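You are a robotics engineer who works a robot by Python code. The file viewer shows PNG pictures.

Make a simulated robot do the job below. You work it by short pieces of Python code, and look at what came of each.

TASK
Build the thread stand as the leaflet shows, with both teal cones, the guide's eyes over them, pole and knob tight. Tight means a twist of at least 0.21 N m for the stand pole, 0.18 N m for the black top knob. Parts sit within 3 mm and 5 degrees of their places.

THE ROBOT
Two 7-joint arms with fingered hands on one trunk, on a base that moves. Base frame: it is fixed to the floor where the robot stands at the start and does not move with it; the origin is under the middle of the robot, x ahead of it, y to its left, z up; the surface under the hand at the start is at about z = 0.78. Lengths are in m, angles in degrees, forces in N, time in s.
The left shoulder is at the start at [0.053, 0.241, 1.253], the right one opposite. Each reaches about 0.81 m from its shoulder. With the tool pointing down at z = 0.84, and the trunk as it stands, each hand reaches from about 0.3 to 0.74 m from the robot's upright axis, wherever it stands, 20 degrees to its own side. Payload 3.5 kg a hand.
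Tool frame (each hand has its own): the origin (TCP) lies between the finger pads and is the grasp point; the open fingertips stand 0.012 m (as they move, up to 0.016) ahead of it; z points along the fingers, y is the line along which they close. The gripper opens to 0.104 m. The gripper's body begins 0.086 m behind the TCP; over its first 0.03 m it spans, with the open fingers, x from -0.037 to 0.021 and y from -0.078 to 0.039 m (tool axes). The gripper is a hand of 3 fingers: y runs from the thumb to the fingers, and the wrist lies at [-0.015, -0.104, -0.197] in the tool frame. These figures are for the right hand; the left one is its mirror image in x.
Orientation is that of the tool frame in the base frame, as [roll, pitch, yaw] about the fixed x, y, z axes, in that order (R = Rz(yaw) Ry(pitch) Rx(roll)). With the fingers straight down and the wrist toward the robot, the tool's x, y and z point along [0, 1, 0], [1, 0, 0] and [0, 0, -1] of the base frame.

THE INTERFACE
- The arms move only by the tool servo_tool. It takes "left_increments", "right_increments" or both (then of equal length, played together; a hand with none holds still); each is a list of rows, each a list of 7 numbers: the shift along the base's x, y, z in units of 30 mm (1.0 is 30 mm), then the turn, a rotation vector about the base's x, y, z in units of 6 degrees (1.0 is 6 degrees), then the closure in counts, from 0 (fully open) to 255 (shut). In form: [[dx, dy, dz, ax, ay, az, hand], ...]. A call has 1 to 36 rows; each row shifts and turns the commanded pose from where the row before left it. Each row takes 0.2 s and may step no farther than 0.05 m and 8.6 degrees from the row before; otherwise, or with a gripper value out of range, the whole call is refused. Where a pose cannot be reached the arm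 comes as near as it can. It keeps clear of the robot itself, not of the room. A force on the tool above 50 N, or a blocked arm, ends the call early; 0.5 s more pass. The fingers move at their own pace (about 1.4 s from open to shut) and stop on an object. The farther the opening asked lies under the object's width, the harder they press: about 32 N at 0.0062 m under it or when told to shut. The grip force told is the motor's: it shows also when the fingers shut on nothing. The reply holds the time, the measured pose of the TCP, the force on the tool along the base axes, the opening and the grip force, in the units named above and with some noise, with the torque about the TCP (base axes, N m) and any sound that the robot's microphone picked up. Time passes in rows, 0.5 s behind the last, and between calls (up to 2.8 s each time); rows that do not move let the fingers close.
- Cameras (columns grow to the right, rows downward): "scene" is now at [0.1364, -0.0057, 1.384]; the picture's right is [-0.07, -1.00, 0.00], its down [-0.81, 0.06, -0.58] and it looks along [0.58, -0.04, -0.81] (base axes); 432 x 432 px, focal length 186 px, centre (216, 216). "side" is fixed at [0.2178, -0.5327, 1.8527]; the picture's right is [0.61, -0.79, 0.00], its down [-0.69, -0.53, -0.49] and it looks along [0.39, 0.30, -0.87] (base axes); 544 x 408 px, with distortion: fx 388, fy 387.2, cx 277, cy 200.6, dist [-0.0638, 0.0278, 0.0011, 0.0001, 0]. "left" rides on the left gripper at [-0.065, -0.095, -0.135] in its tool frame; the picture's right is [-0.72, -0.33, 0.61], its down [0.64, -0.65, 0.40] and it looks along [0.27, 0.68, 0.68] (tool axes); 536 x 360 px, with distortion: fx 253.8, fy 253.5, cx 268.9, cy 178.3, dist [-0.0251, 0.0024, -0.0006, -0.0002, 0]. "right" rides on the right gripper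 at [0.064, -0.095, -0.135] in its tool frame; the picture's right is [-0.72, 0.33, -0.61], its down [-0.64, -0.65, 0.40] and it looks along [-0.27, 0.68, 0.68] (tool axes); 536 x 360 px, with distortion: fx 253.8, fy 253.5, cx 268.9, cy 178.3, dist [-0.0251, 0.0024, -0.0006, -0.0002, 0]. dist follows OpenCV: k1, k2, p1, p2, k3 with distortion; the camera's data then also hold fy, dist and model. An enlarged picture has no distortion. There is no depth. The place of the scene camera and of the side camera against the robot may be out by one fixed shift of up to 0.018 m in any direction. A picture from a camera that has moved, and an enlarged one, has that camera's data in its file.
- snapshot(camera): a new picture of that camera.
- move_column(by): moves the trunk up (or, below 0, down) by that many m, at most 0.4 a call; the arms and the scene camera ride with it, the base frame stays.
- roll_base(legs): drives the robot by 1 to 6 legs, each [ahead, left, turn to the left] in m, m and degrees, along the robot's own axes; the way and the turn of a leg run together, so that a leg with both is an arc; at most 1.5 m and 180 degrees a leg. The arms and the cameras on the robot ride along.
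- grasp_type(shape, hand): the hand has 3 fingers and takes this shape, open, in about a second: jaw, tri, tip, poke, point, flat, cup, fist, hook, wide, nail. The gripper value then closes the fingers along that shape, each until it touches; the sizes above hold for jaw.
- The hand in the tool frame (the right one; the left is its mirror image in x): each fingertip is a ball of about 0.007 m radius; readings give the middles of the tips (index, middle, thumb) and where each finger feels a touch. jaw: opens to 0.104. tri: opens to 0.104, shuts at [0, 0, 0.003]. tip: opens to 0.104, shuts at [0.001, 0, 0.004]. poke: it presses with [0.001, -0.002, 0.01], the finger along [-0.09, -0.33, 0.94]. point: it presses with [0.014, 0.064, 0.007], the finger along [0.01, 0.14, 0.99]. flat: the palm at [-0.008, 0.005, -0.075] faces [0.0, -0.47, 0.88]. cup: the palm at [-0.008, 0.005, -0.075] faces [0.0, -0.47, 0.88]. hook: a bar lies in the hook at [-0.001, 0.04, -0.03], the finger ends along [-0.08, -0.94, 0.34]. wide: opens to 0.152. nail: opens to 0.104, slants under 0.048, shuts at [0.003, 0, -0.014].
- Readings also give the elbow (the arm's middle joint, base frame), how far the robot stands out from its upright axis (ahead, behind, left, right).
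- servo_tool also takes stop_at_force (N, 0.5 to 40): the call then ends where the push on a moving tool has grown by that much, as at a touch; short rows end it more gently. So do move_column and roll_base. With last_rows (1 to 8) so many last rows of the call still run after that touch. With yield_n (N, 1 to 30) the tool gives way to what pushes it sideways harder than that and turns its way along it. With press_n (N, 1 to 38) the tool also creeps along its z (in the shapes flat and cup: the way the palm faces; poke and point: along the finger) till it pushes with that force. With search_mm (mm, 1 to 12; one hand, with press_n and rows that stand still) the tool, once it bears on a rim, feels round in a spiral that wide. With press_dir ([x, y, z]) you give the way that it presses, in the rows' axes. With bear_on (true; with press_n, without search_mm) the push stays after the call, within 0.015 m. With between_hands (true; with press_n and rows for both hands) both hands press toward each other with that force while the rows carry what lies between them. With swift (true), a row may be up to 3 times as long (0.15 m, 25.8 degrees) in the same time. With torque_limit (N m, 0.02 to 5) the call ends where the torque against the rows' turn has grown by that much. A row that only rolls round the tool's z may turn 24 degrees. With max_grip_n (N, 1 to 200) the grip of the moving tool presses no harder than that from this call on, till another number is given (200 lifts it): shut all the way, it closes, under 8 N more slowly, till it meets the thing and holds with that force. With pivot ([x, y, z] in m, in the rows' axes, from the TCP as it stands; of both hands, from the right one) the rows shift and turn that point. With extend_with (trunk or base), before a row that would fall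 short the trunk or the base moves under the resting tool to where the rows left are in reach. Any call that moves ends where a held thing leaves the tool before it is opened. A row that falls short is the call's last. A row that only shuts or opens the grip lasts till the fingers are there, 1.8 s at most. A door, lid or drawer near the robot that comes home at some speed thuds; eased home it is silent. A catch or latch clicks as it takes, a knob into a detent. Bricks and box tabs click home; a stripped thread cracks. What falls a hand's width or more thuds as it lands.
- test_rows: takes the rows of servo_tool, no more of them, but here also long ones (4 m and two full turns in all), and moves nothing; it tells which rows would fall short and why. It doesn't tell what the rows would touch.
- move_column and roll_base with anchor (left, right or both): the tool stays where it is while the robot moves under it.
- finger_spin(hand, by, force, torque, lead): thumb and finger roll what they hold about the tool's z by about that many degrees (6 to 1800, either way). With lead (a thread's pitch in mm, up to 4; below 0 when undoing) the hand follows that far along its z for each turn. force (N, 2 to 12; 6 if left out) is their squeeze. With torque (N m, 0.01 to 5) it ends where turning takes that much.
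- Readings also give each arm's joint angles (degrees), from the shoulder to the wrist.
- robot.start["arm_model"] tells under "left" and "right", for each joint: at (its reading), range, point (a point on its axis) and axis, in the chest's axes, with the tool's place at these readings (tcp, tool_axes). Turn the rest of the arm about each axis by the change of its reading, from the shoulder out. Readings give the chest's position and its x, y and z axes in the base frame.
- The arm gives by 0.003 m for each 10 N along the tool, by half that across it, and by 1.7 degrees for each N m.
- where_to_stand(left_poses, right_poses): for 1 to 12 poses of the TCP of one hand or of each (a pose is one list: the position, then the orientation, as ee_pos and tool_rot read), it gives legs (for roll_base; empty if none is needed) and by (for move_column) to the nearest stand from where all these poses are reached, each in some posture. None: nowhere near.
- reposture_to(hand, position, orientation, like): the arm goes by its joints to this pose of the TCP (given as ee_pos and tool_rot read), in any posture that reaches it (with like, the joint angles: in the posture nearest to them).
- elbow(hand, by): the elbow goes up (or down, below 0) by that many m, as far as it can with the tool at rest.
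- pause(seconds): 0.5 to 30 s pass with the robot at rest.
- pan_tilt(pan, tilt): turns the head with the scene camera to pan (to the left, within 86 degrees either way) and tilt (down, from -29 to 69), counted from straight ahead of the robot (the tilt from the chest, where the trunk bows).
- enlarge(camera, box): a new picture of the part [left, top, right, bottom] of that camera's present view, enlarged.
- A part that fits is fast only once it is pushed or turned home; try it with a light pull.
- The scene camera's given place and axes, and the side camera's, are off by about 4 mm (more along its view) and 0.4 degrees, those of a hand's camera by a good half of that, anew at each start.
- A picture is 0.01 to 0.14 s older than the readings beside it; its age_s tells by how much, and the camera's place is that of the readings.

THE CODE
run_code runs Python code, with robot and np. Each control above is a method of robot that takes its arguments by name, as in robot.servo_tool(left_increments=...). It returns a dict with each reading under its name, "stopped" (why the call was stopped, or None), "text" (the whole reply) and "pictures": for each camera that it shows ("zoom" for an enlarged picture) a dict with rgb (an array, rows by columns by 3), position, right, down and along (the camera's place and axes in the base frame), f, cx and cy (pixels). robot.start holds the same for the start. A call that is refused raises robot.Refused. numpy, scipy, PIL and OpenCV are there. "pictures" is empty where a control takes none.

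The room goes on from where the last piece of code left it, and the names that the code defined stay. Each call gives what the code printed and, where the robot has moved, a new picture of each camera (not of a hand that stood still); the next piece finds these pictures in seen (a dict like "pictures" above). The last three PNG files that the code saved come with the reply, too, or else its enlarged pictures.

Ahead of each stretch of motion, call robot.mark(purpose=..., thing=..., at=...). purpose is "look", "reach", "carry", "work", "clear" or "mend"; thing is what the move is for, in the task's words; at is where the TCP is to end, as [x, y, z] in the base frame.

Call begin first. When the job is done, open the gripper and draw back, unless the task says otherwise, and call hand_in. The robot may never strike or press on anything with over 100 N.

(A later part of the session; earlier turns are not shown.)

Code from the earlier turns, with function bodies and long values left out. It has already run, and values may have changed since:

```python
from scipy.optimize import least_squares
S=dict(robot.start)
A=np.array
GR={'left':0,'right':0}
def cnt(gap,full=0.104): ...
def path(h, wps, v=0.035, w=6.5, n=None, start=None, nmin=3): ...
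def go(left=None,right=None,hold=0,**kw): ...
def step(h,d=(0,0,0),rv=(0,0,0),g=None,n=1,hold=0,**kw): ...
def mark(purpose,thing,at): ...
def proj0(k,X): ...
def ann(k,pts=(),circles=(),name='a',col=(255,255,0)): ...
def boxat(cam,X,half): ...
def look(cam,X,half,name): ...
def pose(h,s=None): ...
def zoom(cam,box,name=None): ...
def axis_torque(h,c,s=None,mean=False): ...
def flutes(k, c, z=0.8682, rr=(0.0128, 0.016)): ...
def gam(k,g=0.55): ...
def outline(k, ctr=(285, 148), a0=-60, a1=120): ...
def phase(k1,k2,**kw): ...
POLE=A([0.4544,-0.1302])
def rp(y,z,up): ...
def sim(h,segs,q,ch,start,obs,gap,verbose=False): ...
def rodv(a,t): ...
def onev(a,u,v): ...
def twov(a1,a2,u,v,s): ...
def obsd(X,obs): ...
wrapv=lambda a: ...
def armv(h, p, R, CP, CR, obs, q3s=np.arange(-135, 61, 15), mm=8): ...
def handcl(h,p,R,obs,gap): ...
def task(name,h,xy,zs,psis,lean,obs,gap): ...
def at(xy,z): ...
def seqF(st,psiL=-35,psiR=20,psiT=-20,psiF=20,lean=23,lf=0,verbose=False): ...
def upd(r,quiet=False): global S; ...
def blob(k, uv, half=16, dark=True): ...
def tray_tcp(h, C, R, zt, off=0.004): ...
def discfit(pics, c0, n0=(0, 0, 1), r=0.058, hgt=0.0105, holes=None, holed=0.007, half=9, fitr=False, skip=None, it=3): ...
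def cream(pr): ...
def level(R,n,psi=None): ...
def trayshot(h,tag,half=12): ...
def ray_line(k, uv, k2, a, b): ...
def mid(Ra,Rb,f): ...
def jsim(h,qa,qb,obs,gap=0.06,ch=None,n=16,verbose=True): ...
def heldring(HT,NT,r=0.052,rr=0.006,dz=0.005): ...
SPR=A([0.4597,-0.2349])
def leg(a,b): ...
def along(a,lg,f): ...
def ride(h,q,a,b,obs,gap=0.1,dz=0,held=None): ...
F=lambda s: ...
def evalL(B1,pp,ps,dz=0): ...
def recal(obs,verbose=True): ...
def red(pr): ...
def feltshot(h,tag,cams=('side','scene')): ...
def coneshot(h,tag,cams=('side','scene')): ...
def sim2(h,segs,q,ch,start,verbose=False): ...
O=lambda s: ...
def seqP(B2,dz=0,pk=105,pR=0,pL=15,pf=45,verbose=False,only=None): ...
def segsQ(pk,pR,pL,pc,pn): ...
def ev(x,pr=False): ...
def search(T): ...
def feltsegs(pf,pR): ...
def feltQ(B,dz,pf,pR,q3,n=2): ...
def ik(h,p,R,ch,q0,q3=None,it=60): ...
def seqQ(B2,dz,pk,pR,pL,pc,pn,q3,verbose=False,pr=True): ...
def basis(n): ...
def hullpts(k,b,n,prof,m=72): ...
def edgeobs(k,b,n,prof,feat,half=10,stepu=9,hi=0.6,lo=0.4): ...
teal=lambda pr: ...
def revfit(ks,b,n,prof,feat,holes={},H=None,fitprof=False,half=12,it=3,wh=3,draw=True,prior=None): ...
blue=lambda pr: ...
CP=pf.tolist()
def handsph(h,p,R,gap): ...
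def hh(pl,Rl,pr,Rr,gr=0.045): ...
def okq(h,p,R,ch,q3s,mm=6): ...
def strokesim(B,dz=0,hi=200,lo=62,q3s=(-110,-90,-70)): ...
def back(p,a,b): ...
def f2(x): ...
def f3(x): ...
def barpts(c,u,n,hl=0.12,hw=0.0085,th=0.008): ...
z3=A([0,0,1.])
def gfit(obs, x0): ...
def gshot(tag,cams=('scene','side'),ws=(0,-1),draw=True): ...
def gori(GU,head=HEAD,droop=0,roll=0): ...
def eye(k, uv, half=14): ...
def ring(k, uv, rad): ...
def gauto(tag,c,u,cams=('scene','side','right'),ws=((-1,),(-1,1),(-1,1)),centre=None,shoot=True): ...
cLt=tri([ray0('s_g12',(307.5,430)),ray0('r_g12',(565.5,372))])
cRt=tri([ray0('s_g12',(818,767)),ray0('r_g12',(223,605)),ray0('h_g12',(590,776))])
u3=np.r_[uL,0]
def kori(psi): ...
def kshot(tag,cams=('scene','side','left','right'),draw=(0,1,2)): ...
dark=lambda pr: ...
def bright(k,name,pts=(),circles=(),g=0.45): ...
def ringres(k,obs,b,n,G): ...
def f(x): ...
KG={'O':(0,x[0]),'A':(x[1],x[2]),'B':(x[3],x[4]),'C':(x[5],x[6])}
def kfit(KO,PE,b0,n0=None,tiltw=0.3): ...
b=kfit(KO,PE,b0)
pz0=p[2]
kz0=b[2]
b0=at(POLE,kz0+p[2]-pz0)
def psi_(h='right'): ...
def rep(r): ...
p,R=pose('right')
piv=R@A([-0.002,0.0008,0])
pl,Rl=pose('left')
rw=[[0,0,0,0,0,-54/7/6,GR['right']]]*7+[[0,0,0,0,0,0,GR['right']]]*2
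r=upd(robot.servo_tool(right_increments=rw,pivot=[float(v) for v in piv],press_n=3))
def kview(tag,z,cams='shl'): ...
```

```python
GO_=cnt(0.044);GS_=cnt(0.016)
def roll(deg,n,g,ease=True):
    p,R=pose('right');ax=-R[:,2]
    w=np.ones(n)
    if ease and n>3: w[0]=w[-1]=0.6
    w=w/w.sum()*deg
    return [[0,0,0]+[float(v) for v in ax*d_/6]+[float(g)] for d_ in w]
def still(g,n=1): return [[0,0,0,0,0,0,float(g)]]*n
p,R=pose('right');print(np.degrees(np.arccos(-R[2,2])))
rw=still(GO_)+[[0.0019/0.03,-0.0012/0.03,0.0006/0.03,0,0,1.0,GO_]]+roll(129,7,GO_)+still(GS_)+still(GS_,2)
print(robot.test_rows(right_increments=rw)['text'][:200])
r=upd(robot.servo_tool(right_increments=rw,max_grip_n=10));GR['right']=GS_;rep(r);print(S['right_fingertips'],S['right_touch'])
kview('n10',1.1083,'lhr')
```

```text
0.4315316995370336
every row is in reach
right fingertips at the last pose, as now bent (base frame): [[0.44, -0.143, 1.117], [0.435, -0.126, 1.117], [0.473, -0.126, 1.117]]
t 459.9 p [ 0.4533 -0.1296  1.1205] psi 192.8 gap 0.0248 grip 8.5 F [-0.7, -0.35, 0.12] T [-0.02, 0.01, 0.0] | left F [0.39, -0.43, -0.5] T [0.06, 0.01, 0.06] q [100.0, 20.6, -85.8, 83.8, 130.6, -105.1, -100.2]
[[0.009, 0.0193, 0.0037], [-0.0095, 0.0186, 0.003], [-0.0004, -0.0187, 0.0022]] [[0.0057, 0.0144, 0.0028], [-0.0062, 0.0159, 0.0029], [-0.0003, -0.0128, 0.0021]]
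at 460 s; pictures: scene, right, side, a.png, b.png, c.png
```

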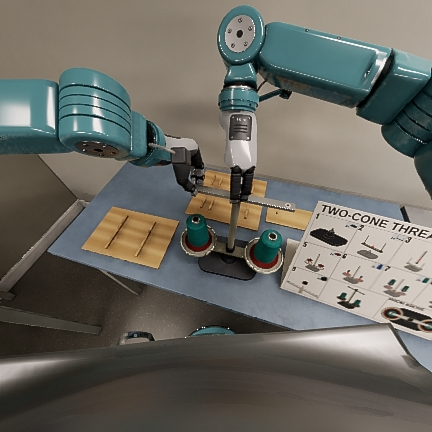

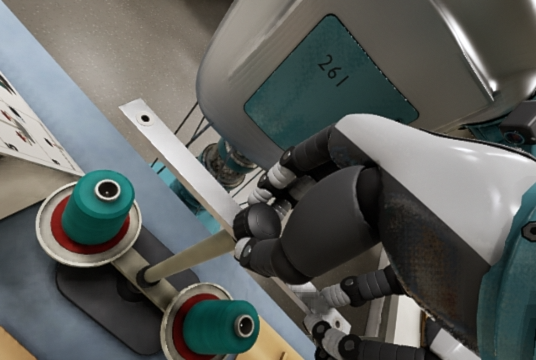

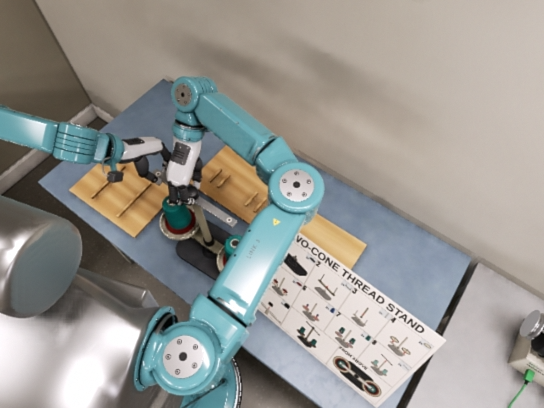

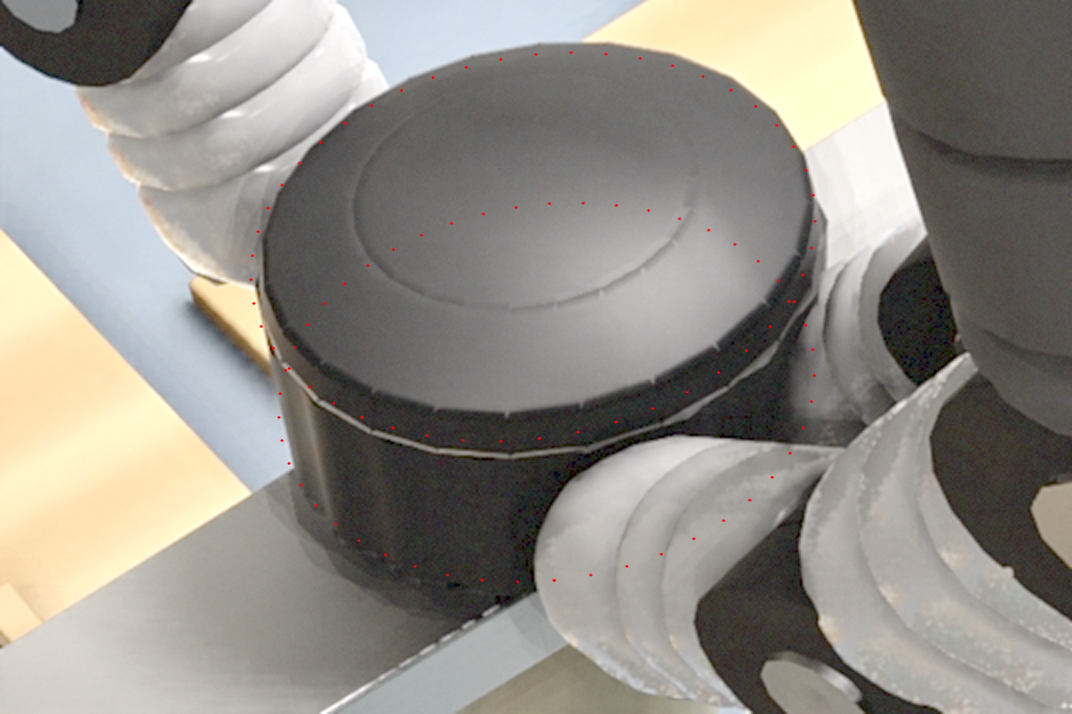

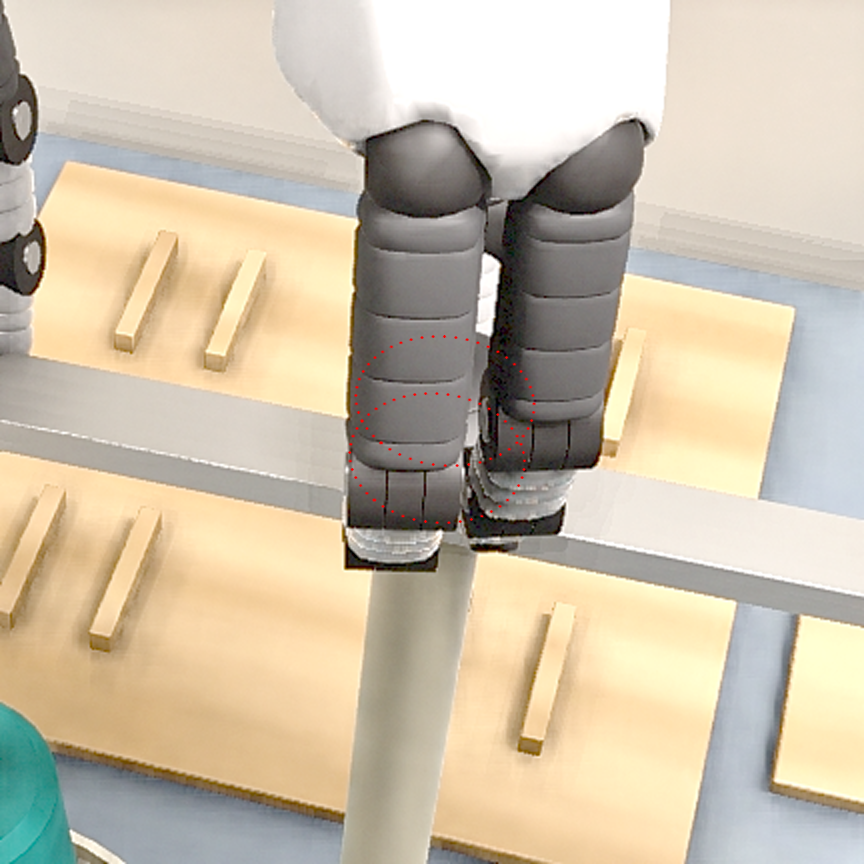

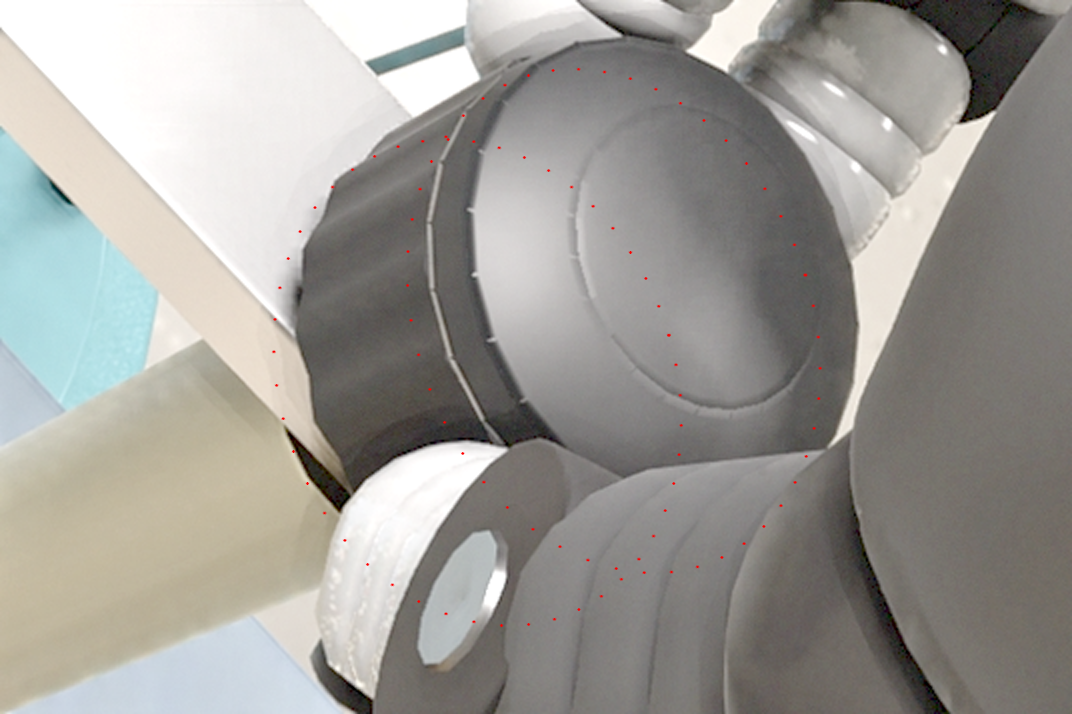

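```python
LBOX=boxat('left',at(POLE,1.108),0.024);print(LBOX)
rw=roll(-138,11,GS_)+still(GS_,2)
r=upd(robot.servo_tool(right_increments=rw,press_n=2.5,torque_limit=0.12));rep(r);print(S['right_fingertips'],S['right_touch'])
zoom('left',LBOX,'l_t2');bright('l_t2','a',[],[(at(POLE,1.1083)+KG[q_][0]*z3,KG[q_][1],z3) for q_ in 'A'])
```

```text
[np.float64(344.6287746935523), np.float64(115.50489248941079), np.float64(455.6988007101044), np.float64(190.1041636945577)]
t 462.8 p [ 0.4547 -0.1305  1.1199] psi 54.9 gap 0.0248 grip 9.5 F [-2.57, -2.23, 2.53] T [-0.02, 0.03, 0.01] | left F [0.24, 0.56, -0.45] T [0.03, -0.03, 0.05] q [112.4, 44.3, -94.7, 135.1, 70.9, -67.8, 64.9]
[[0.0083, 0.0175, 0.0038], [-0.0087, 0.0166, 0.0022], [-0.0008, -0.0198, 0.0026]] [[0.0061, 0.0127, 0.0032], [-0.0059, 0.0136, 0.0025], [-0.0004, -0.0141, 0.0023]]
at 463 s; pictures: scene, right, side, a.png
```

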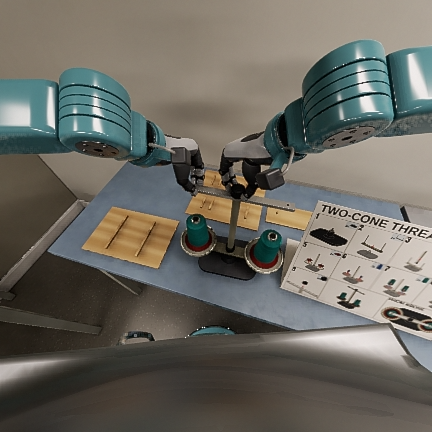

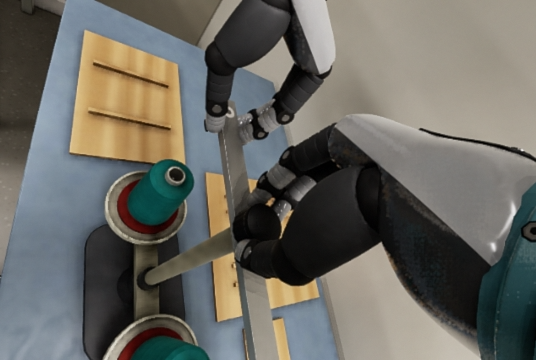

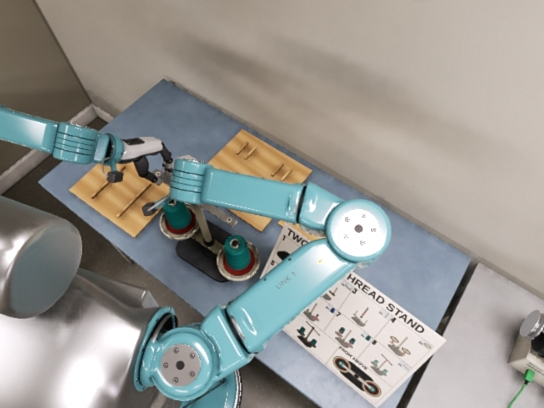

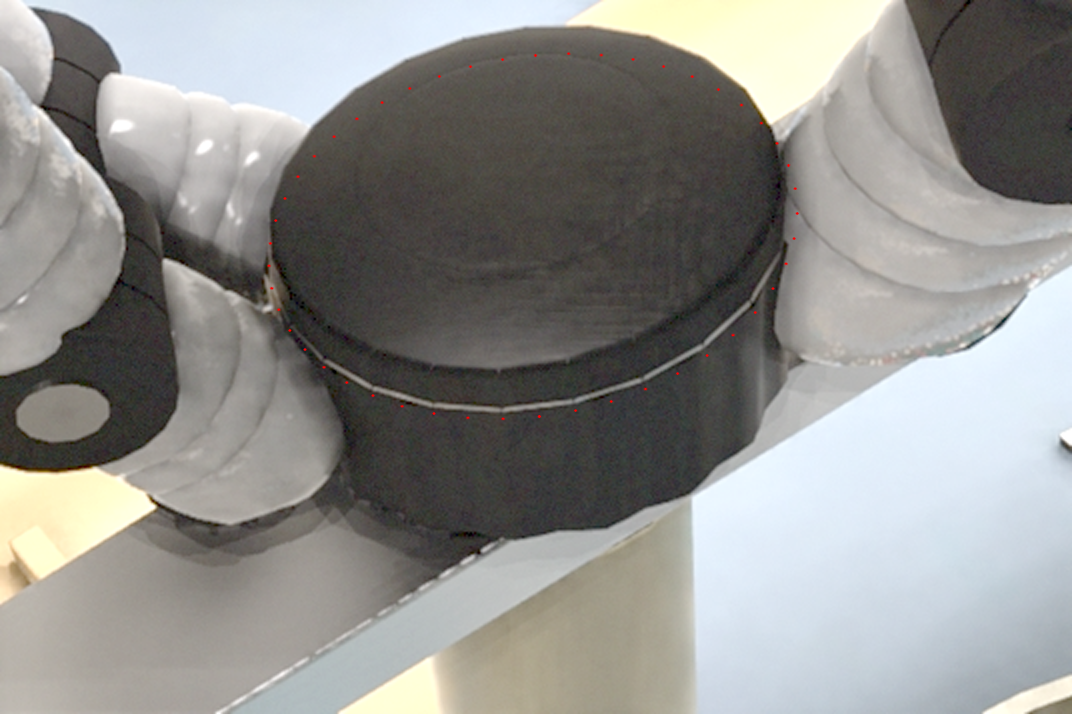

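```python
def regrip(shift=(0,0,0),deg=138,tag=None,force=10):
    r=upd(robot.servo_tool(right_increments=still(GO_)));GR['right']=GO_
    if tag: zoom('left',LBOX,tag)
    rw=[]
    if np.linalg.norm(shift)>0: rw=[[shift[0]/0.03,shift[1]/0.03,shift[2]/0.03,0,0,1.0,GO_]];deg-=6
    rw+=roll(deg,7,GO_)+still(GS_)
    r=upd(robot.servo_tool(right_increments=rw,max_grip_n=force));GR['right']=GS_;rep(r);return r
def stroke(deg=138,n=11,**kw):
    r=upd(robot.servo_tool(right_increments=roll(-deg,n,GS_)+still(GS_,2),**kw));rep(r);return r
regrip((-0.0009,-0.0003,0.0005),tag='l_t3');r=stroke(press_n=2.5,torque_limit=0.12)
if not r['stopped']:
    regrip((0,0,0.0003),tag='l_t4');r=stroke(press_n=2.5,torque_limit=0.12)
    bright('l_t4','b',[],[(at(POLE,1.1083)+KG['A'][0]*z3,KG['A'][1],z3)])
bright('l_t3','a',[],[(at(POLE,1.1083)+KG['A'][0]*z3,KG['A'][1],z3)])
zoom('left',LBOX,'l_t5');bright('l_t5','c',[],[(at(POLE,1.1083)+KG['A'][0]*z3,KG['A'][1],z3)])
```

```text
t 467.4 p [ 0.4548 -0.1312  1.1191] psi 193.1 gap 0.0239 grip 10.0 F [-3.3, -1.1, -0.3] T [0.0, 0.02, 0.06] | left F [1.1, -0.7, -0.7] T [0.04, -0.02, 0.01] q [96.2, 20.1, -81.2, 83.5, 127.6, -108.0, -98.2]
t 470.2 p [ 0.4546 -0.1305  1.1176] psi 55.0 gap 0.0247 grip 10.4 F [-1.8, 1.71, 2.46] T [0.02, 0.0, 0.02] | left F [0.33, -0.75, -0.96] T [0.02, -0.01, 0.04] q [104.9, 44.2, -87.5, 134.7, 69.9, -72.8, 62.4]
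t 475.0 p [ 0.4557 -0.1304  1.1168] psi 192.8 gap 0.0262 grip 10.4 F [-0.3, 0.4, 0.3] T [0.02, 0.02, 0.06] | left F [-0.8, -0.1, -1.4] T [0.02, 0.01, 0.01] q [95.6, 19.9, -81.1, 83.0, 127.3, -108.1, -98.3]
STOPPED: stopped in row 6 (right hand): the torque grew by the amount asked; the commanded pose is now the measured one
t 476.6 p [ 0.4531 -0.133   1.116 ] psi 143.7 gap 0.0262 grip 9.6 F [-3.6, -3.1, 0.3] T [-0.05, 0.06, 0.09] | left F [1.3, -0.9, 0.6] T [0.03, 0.02, 0.08] q [93.1, 36.4, -77.9, 100.9, 122.3, -81.3, -56.0]
  * stopped in row 6 (right hand) : the torque grew by the amount asked; the commanded pose is now the measured one
at 477 s; pictures: scene, right, side, b.png, a.png, c.png
```

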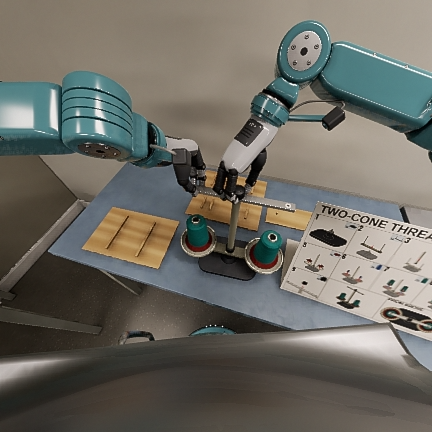

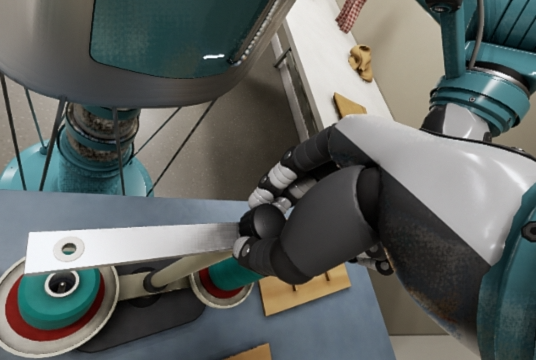

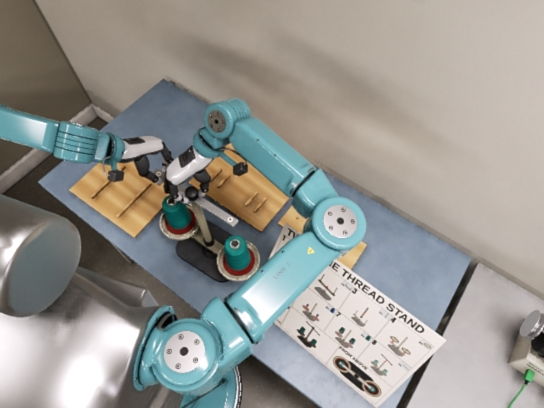

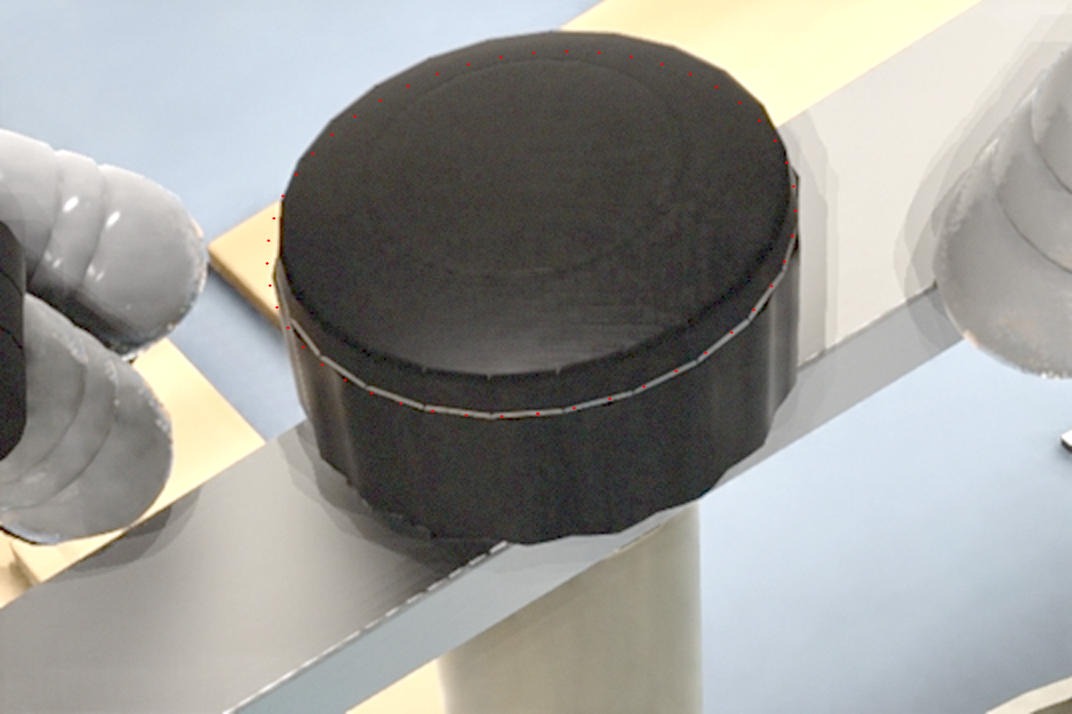

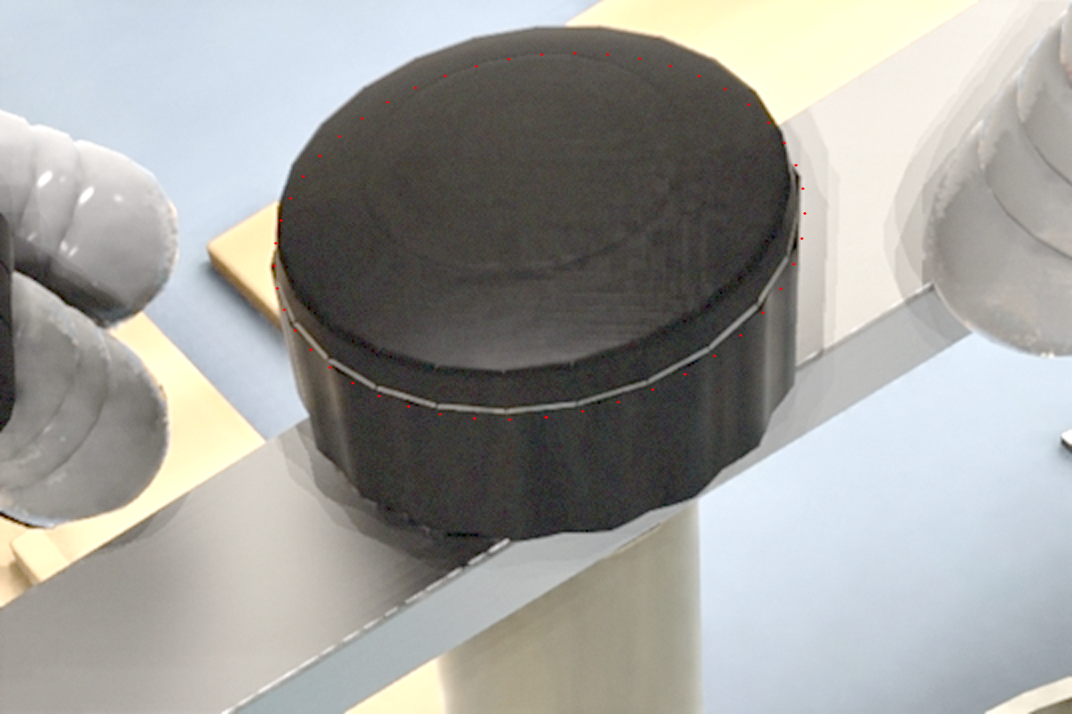

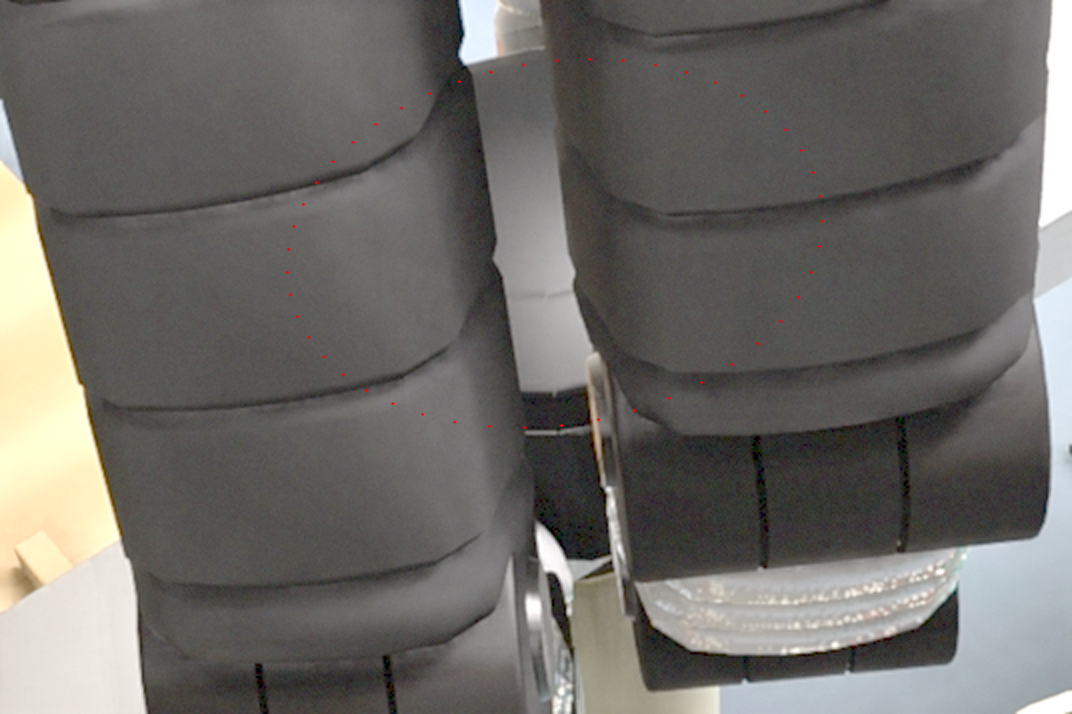

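```python
mark('mend','black top knob',at(POLE,1.120))
rw=[[0,0.001/0.03,0.0015/0.03,0,0,0,cnt(0.03)]]+still(GO_)+[[0.0003/0.03,0.0015/0.03,0.003/0.03,0,0,0,GO_]]
r=upd(robot.servo_tool(right_increments=rw));GR['right']=GO_;rep(r)
look('right',at(POLE,1.112),0.03,'r_t6');bright('r_t6','a',[],[(at(POLE,1.1078)+KG[q_][0]*z3,KG[q_][1],z3) for q_ in 'AC'])
c=at(POLE,1.1055)
for cam,k in(('scene','h_g15'),('side','s_g15')): look(cam,c-0.01*u3,0.125,k)
for k,nm in(('h_g15','b'),('s_g15','c')): ann(k,[c-0.1047*u3,c+0.1047*u3,cLt,cRt],name=nm);print(k,[proj0(k,X).round(1).tolist() for X in(c-0.1047*u3,c+0.1047*u3,cLt,cRt)])
```

```text
t 478.4 p [ 0.4546 -0.129   1.1209] psi 143.7 gap 0.0445 grip 0.1 F [0.4, 0.8, 0.0] T [0.01, 0.0, 0.01] | left F [1.1, 0.2, 0.0] T [0.01, -0.02, 0.04] q [93.7, 35.6, -77.7, 99.9, 122.4, -81.7, -56.0]
h_g15 [[773.6, 501.2], [61.3, 363.0], [103.2, 604.1], [663.4, 727.5]]
s_g15 [[795.8, 566.4], [279.3, 234.5], [375.1, 432.7], [835.3, 736.5]]
at 478 s; pictures: scene, right, side, a.png, b.png, c.png
```

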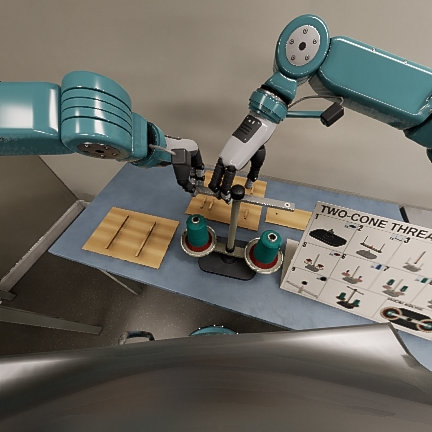

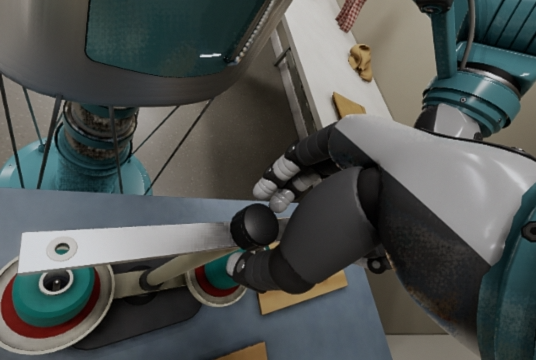

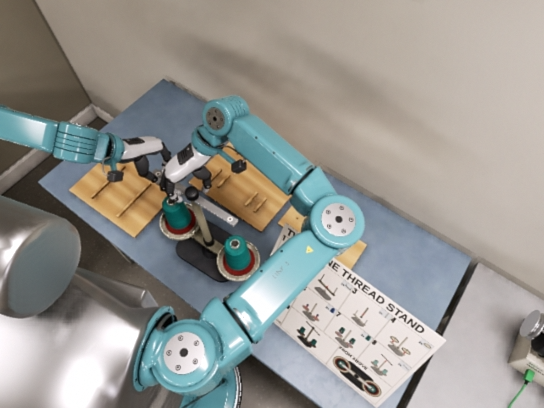

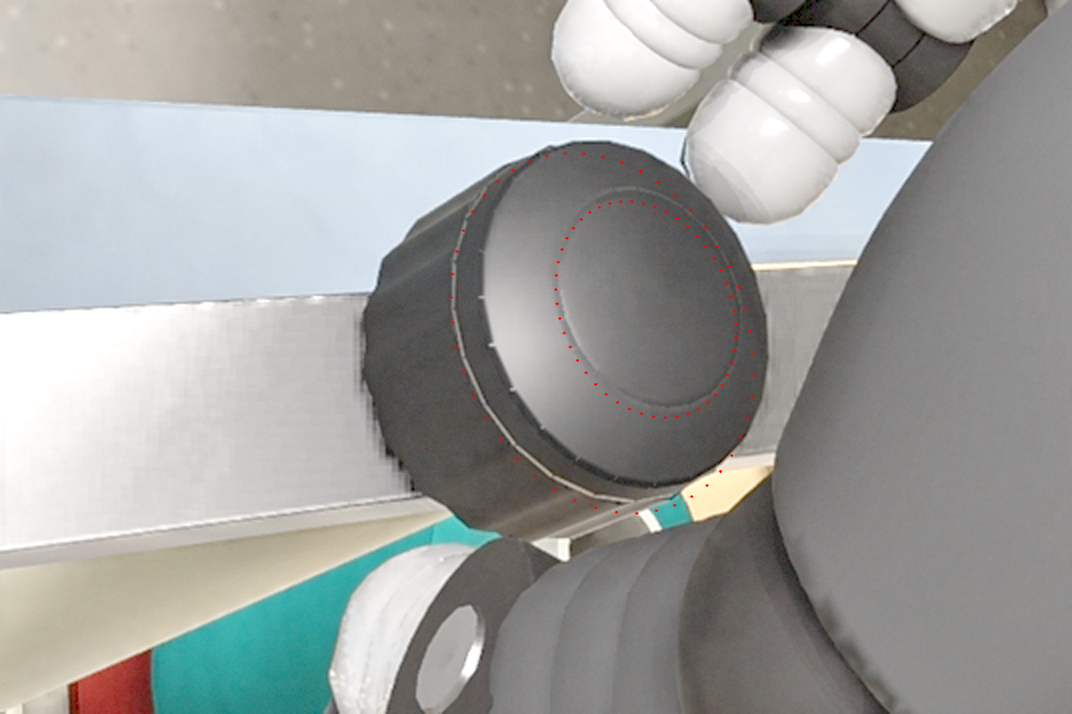

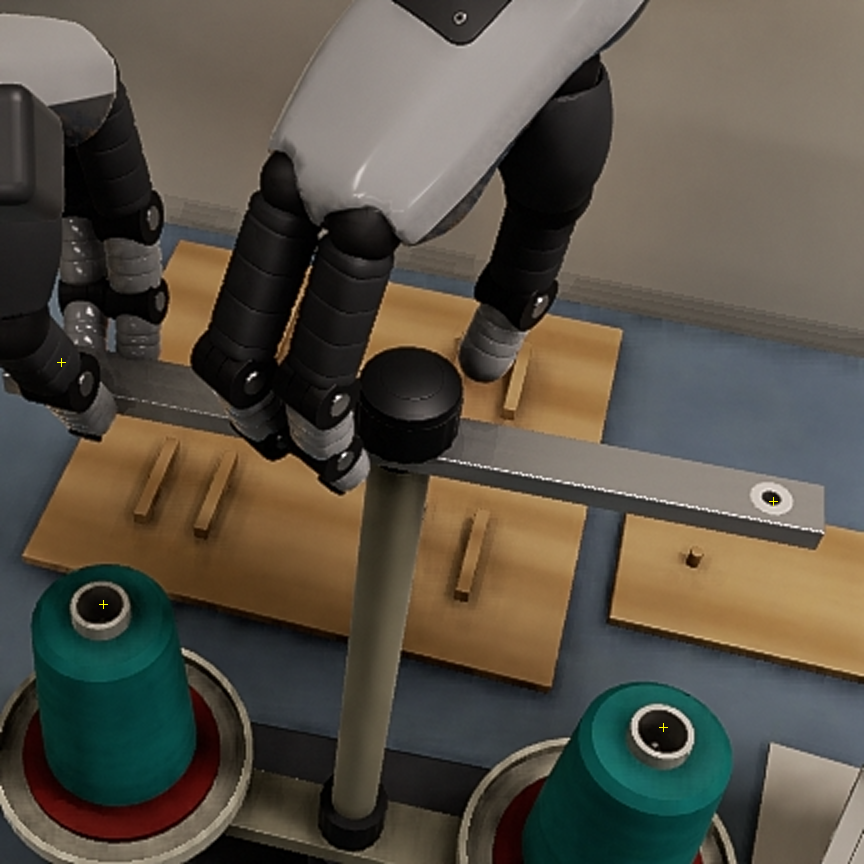

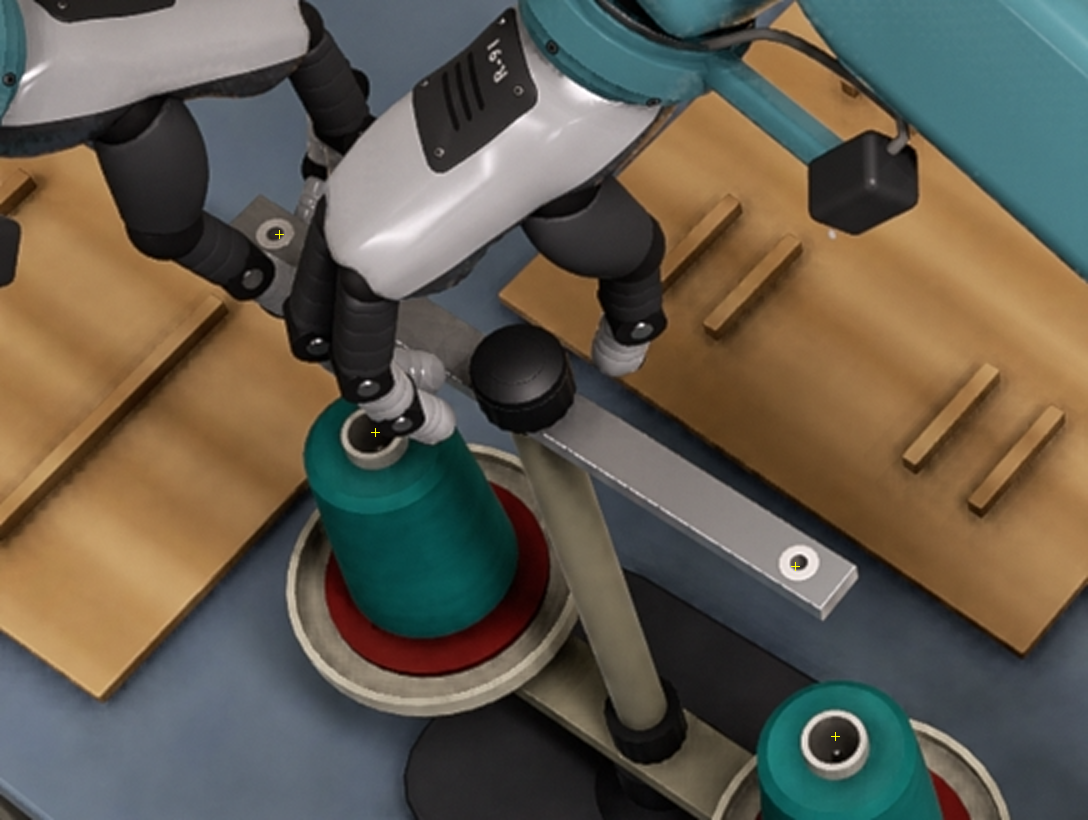

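```python
ko={'A':[(454,280),(457,330),(480,395),(515,445),(560,482),(615,499),(468,210),(500,172)],'B':[(484,297),(493,345),(513,388),(543,428),(580,459),(640,484),(767,340),(752,270),(715,208),(660,160),(600,141)],'C':[(558,280),(575,215),(630,186),(700,222),(738,305),(720,380),(670,405),(605,380)]}
s=least_squares(lambda x:ringres('r_t6',ko,x,z3,KG),at(POLE,1.108),x_scale=0.001);p,R=pose('right');print(s.x,np.abs(s.fun).max(),(s.x-p)@R,s.x-p)
s=least_squares(lambda x:ringres('r_t6',ko,at(x,1.1078),z3,KG),POLE,x_scale=0.001);print(s.x,np.abs(s.fun).max(),s.x-p[:2])
look('side',at(SPR,0.92),0.075,'s_cr');look('scene',at(SPR,0.92),0.075,'h_cr');look('right',at(SPR,0.92),0.075,'r_cr')
b,n,pf=revfit(['s_cr','h_cr'],at(SPR,0.868),z3,CP,teal,half=12)
for k,nm in(('s_cr','a'),('h_cr','b')): ann(k,[at(SPR,0.966)],[(at(SPR,0.869),0.058,z3),(at(SPR,0.867),0.0436,z3),(at(SPR,0.978),0.0115,z3)],name=nm)
```

```text
[ 0.4533 -0.1294  1.107 ] 0.5957770807465818 [0.0008 0.0009 0.0139] [-0.0013 -0.0004 -0.0139]
[ 0.4535 -0.13  ] 0.5728698268400791 [-0.0011 -0.0009]
bottom [ 0.4592 -0.2356  0.869 ] top [ 0.4579 -0.2361  0.9788] tilt x,y [-0.7 -0.2] {'s_cr': 128, 'h_cr': 123} med 0.69
at 478 s; pictures: a.png, b.png
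```

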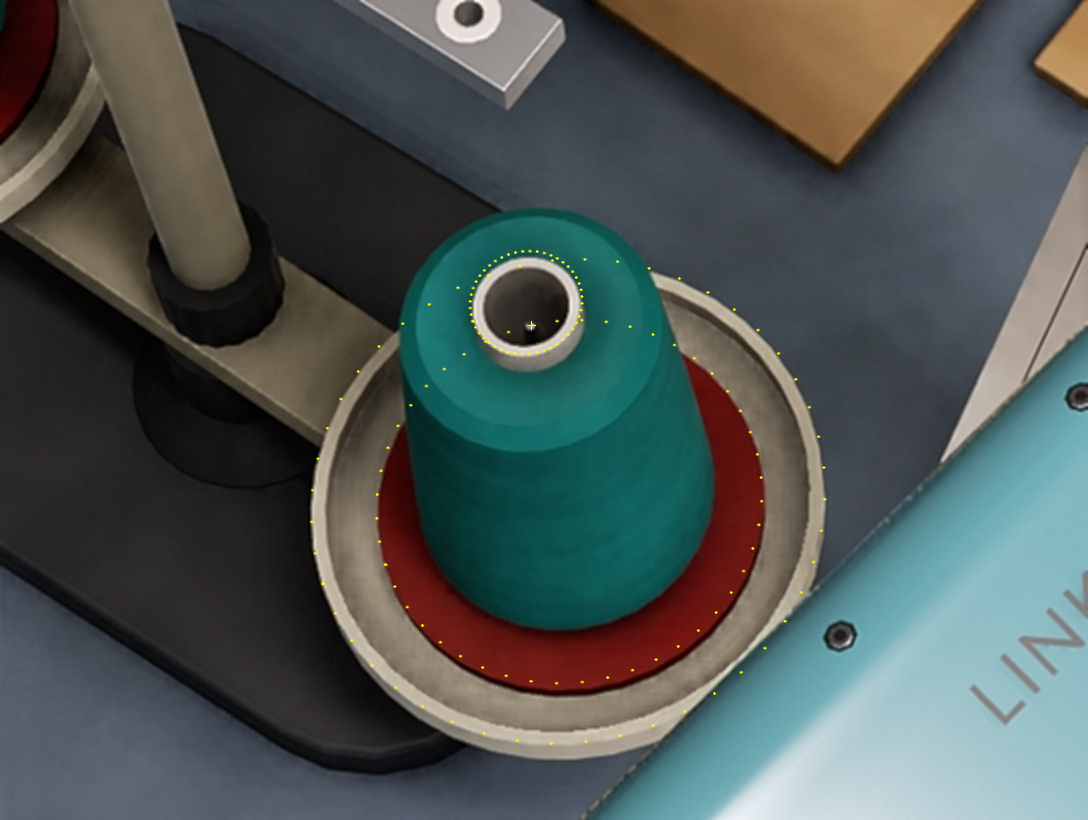

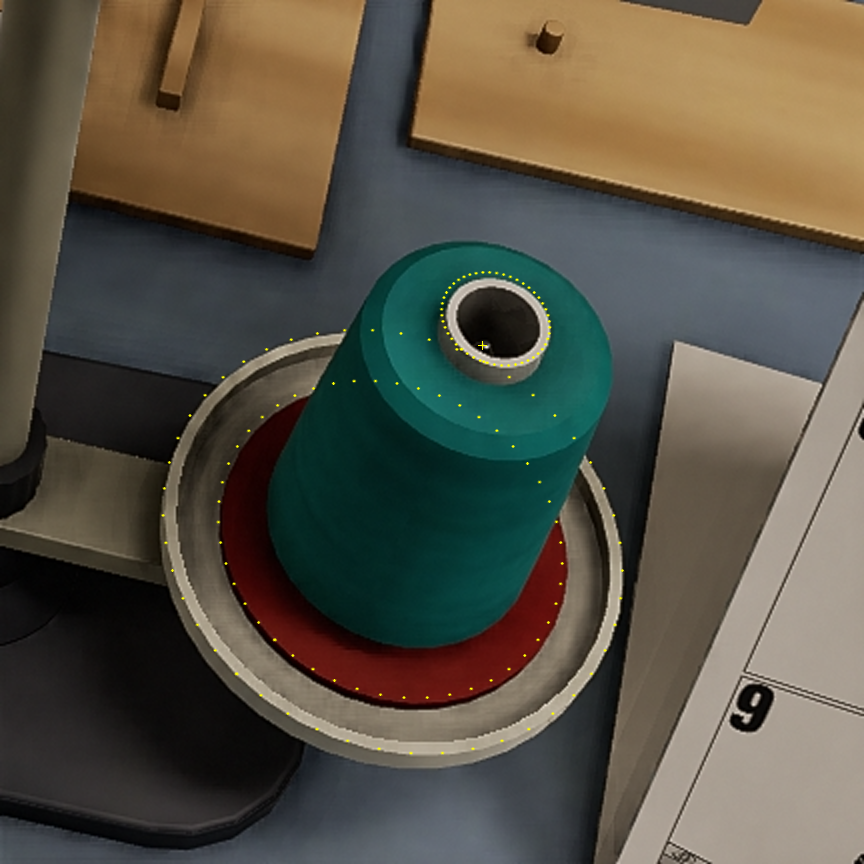

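```python
mark('work','black top knob',at(POLE,1.120))
rw=[[-0.0012/0.03,-0.0007/0.03,0,0,0,0,cnt(0.038)]]+still(GS_)+roll(-88,7,GS_)+still(GS_,2)
r=upd(robot.servo_tool(right_increments=rw,torque_limit=0.12,max_grip_n=10));GR['right']=GS_;rep(r)
def cycle(shift=(0,0,0),deg=138,lim=0.12,force=10):
    rw=still(GO_);d=deg
    if np.linalg.norm(shift)>0: rw+=[[shift[0]/0.03,shift[1]/0.03,shift[2]/0.03,0,0,1.0,GO_]];d-=6
    rw+=roll(d,7,GO_)+still(GS_)+roll(-deg,11,GS_)+still(GS_,2)
    r=upd(robot.servo_tool(right_increments=rw,torque_limit=lim,max_grip_n=force));GR['right']=GS_;rep(r);return r
if not r['stopped']:
    r=cycle()
zoom('left',LBOX,'l_t7');bright('l_t7','a',[],[(at(POLE,1.1083)+KG['A'][0]*z3,KG['A'][1],z3)])
```

```text
t 481.4 p [ 0.4531 -0.1302  1.1204] psi 55.6 gap 0.0263 grip 10.1 F [0.34, -2.58, 0.23] T [0.01, -0.04, 0.02] | left F [0.04, -0.48, -0.32] T [0.01, 0.01, 0.05] q [107.7, 43.8, -90.3, 134.3, 71.0, -71.0, 62.5]
t 488.7 p [ 0.4532 -0.1302  1.1202] psi 55.6 gap 0.0252 grip 10.0 F [0.01, 0.43, -0.82] T [0.01, -0.04, 0.03] | left F [0.27, -1.08, -0.08] T [0.01, 0.0, 0.01] q [111.5, 43.7, -94.6, 134.3, 71.7, -68.0, 63.5]
at 489 s; pictures: scene, right, side, a.png
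```

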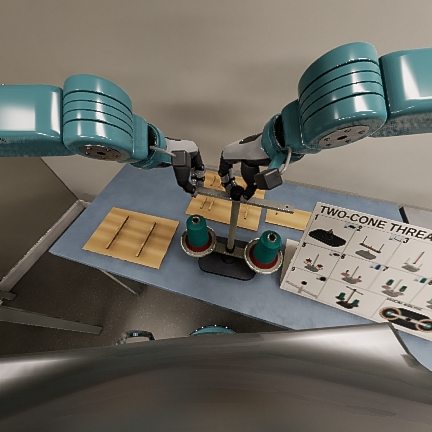

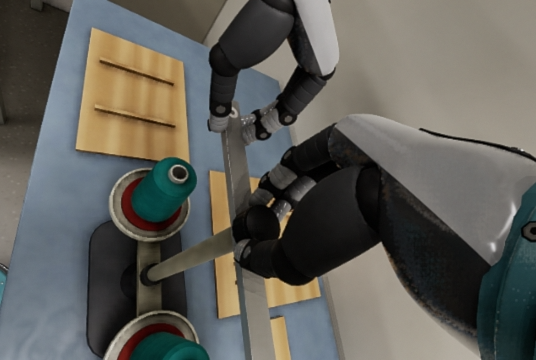

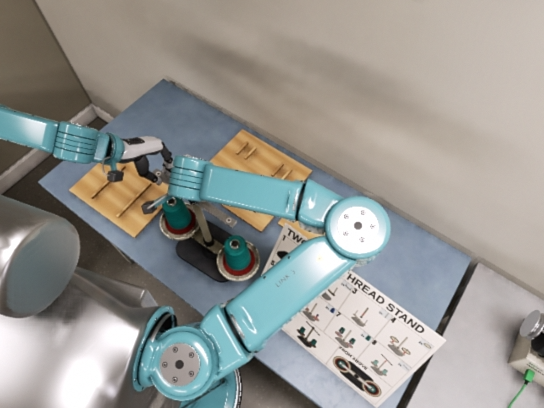

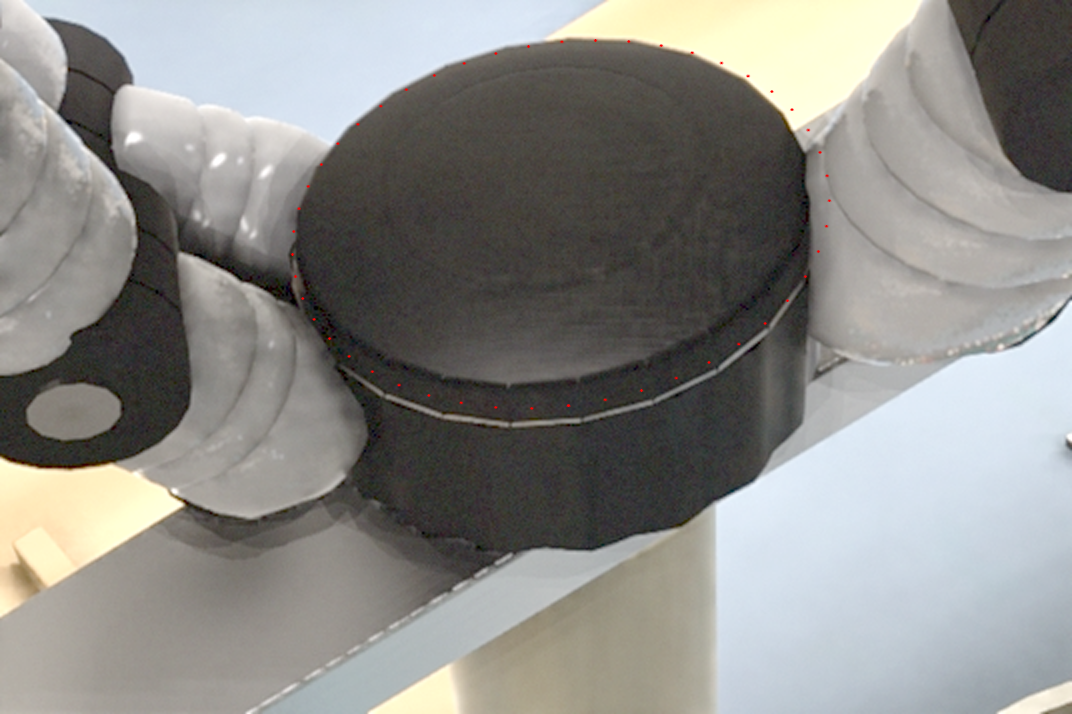

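```python
for i in range(3):
    r=cycle()
    zoom('left',LBOX,'l_t8_%d'%i);bright('l_t8_%d'%i,'abc'[i],[],[(at(POLE,1.1083)+KG['A'][0]*z3,KG['A'][1],z3)])
    Fm=A(S.get('right_mean force') or S['right_contact_force'])
    if r['stopped'] or np.linalg.norm(Fm[:2])>4.5 or S['right_ft_torque'][2]>0.09: break
```

```text
t 495.6 p [ 0.454  -0.1299  1.1204] psi 55.2 gap 0.0245 grip 9.7 F [3.22, -2.69, -0.04] T [0.05, -0.03, 0.06] | left F [-0.31, 0.03, -0.42] T [-0.03, 0.02, 0.01] q [112.4, 43.7, -95.8, 134.2, 71.7, -67.0, 64.1]
t 502.6 p [ 0.4533 -0.1315  1.1197] psi 55.1 gap 0.0253 grip 9.8 F [2.16, -2.45, 0.18] T [0.08, 0.0, 0.0] | left F [0.04, -0.18, -0.03] T [0.01, 0.01, -0.03] q [113.7, 43.6, -96.6, 134.3, 72.3, -66.9, 64.3]
t 509.6 p [ 0.4547 -0.1299  1.1206] psi 55.5 gap 0.0222 grip 7.1 F [1.2, 0.15, 0.26] T [0.03, 0.02, 0.03] | left F [0.31, -1.21, -0.25] T [0.0, -0.02, 0.04] q [114.3, 43.3, -97.6, 134.0, 72.4, -66.1, 64.0]
at 510 s; pictures: scene, side, a.png, b.png, c.png
```

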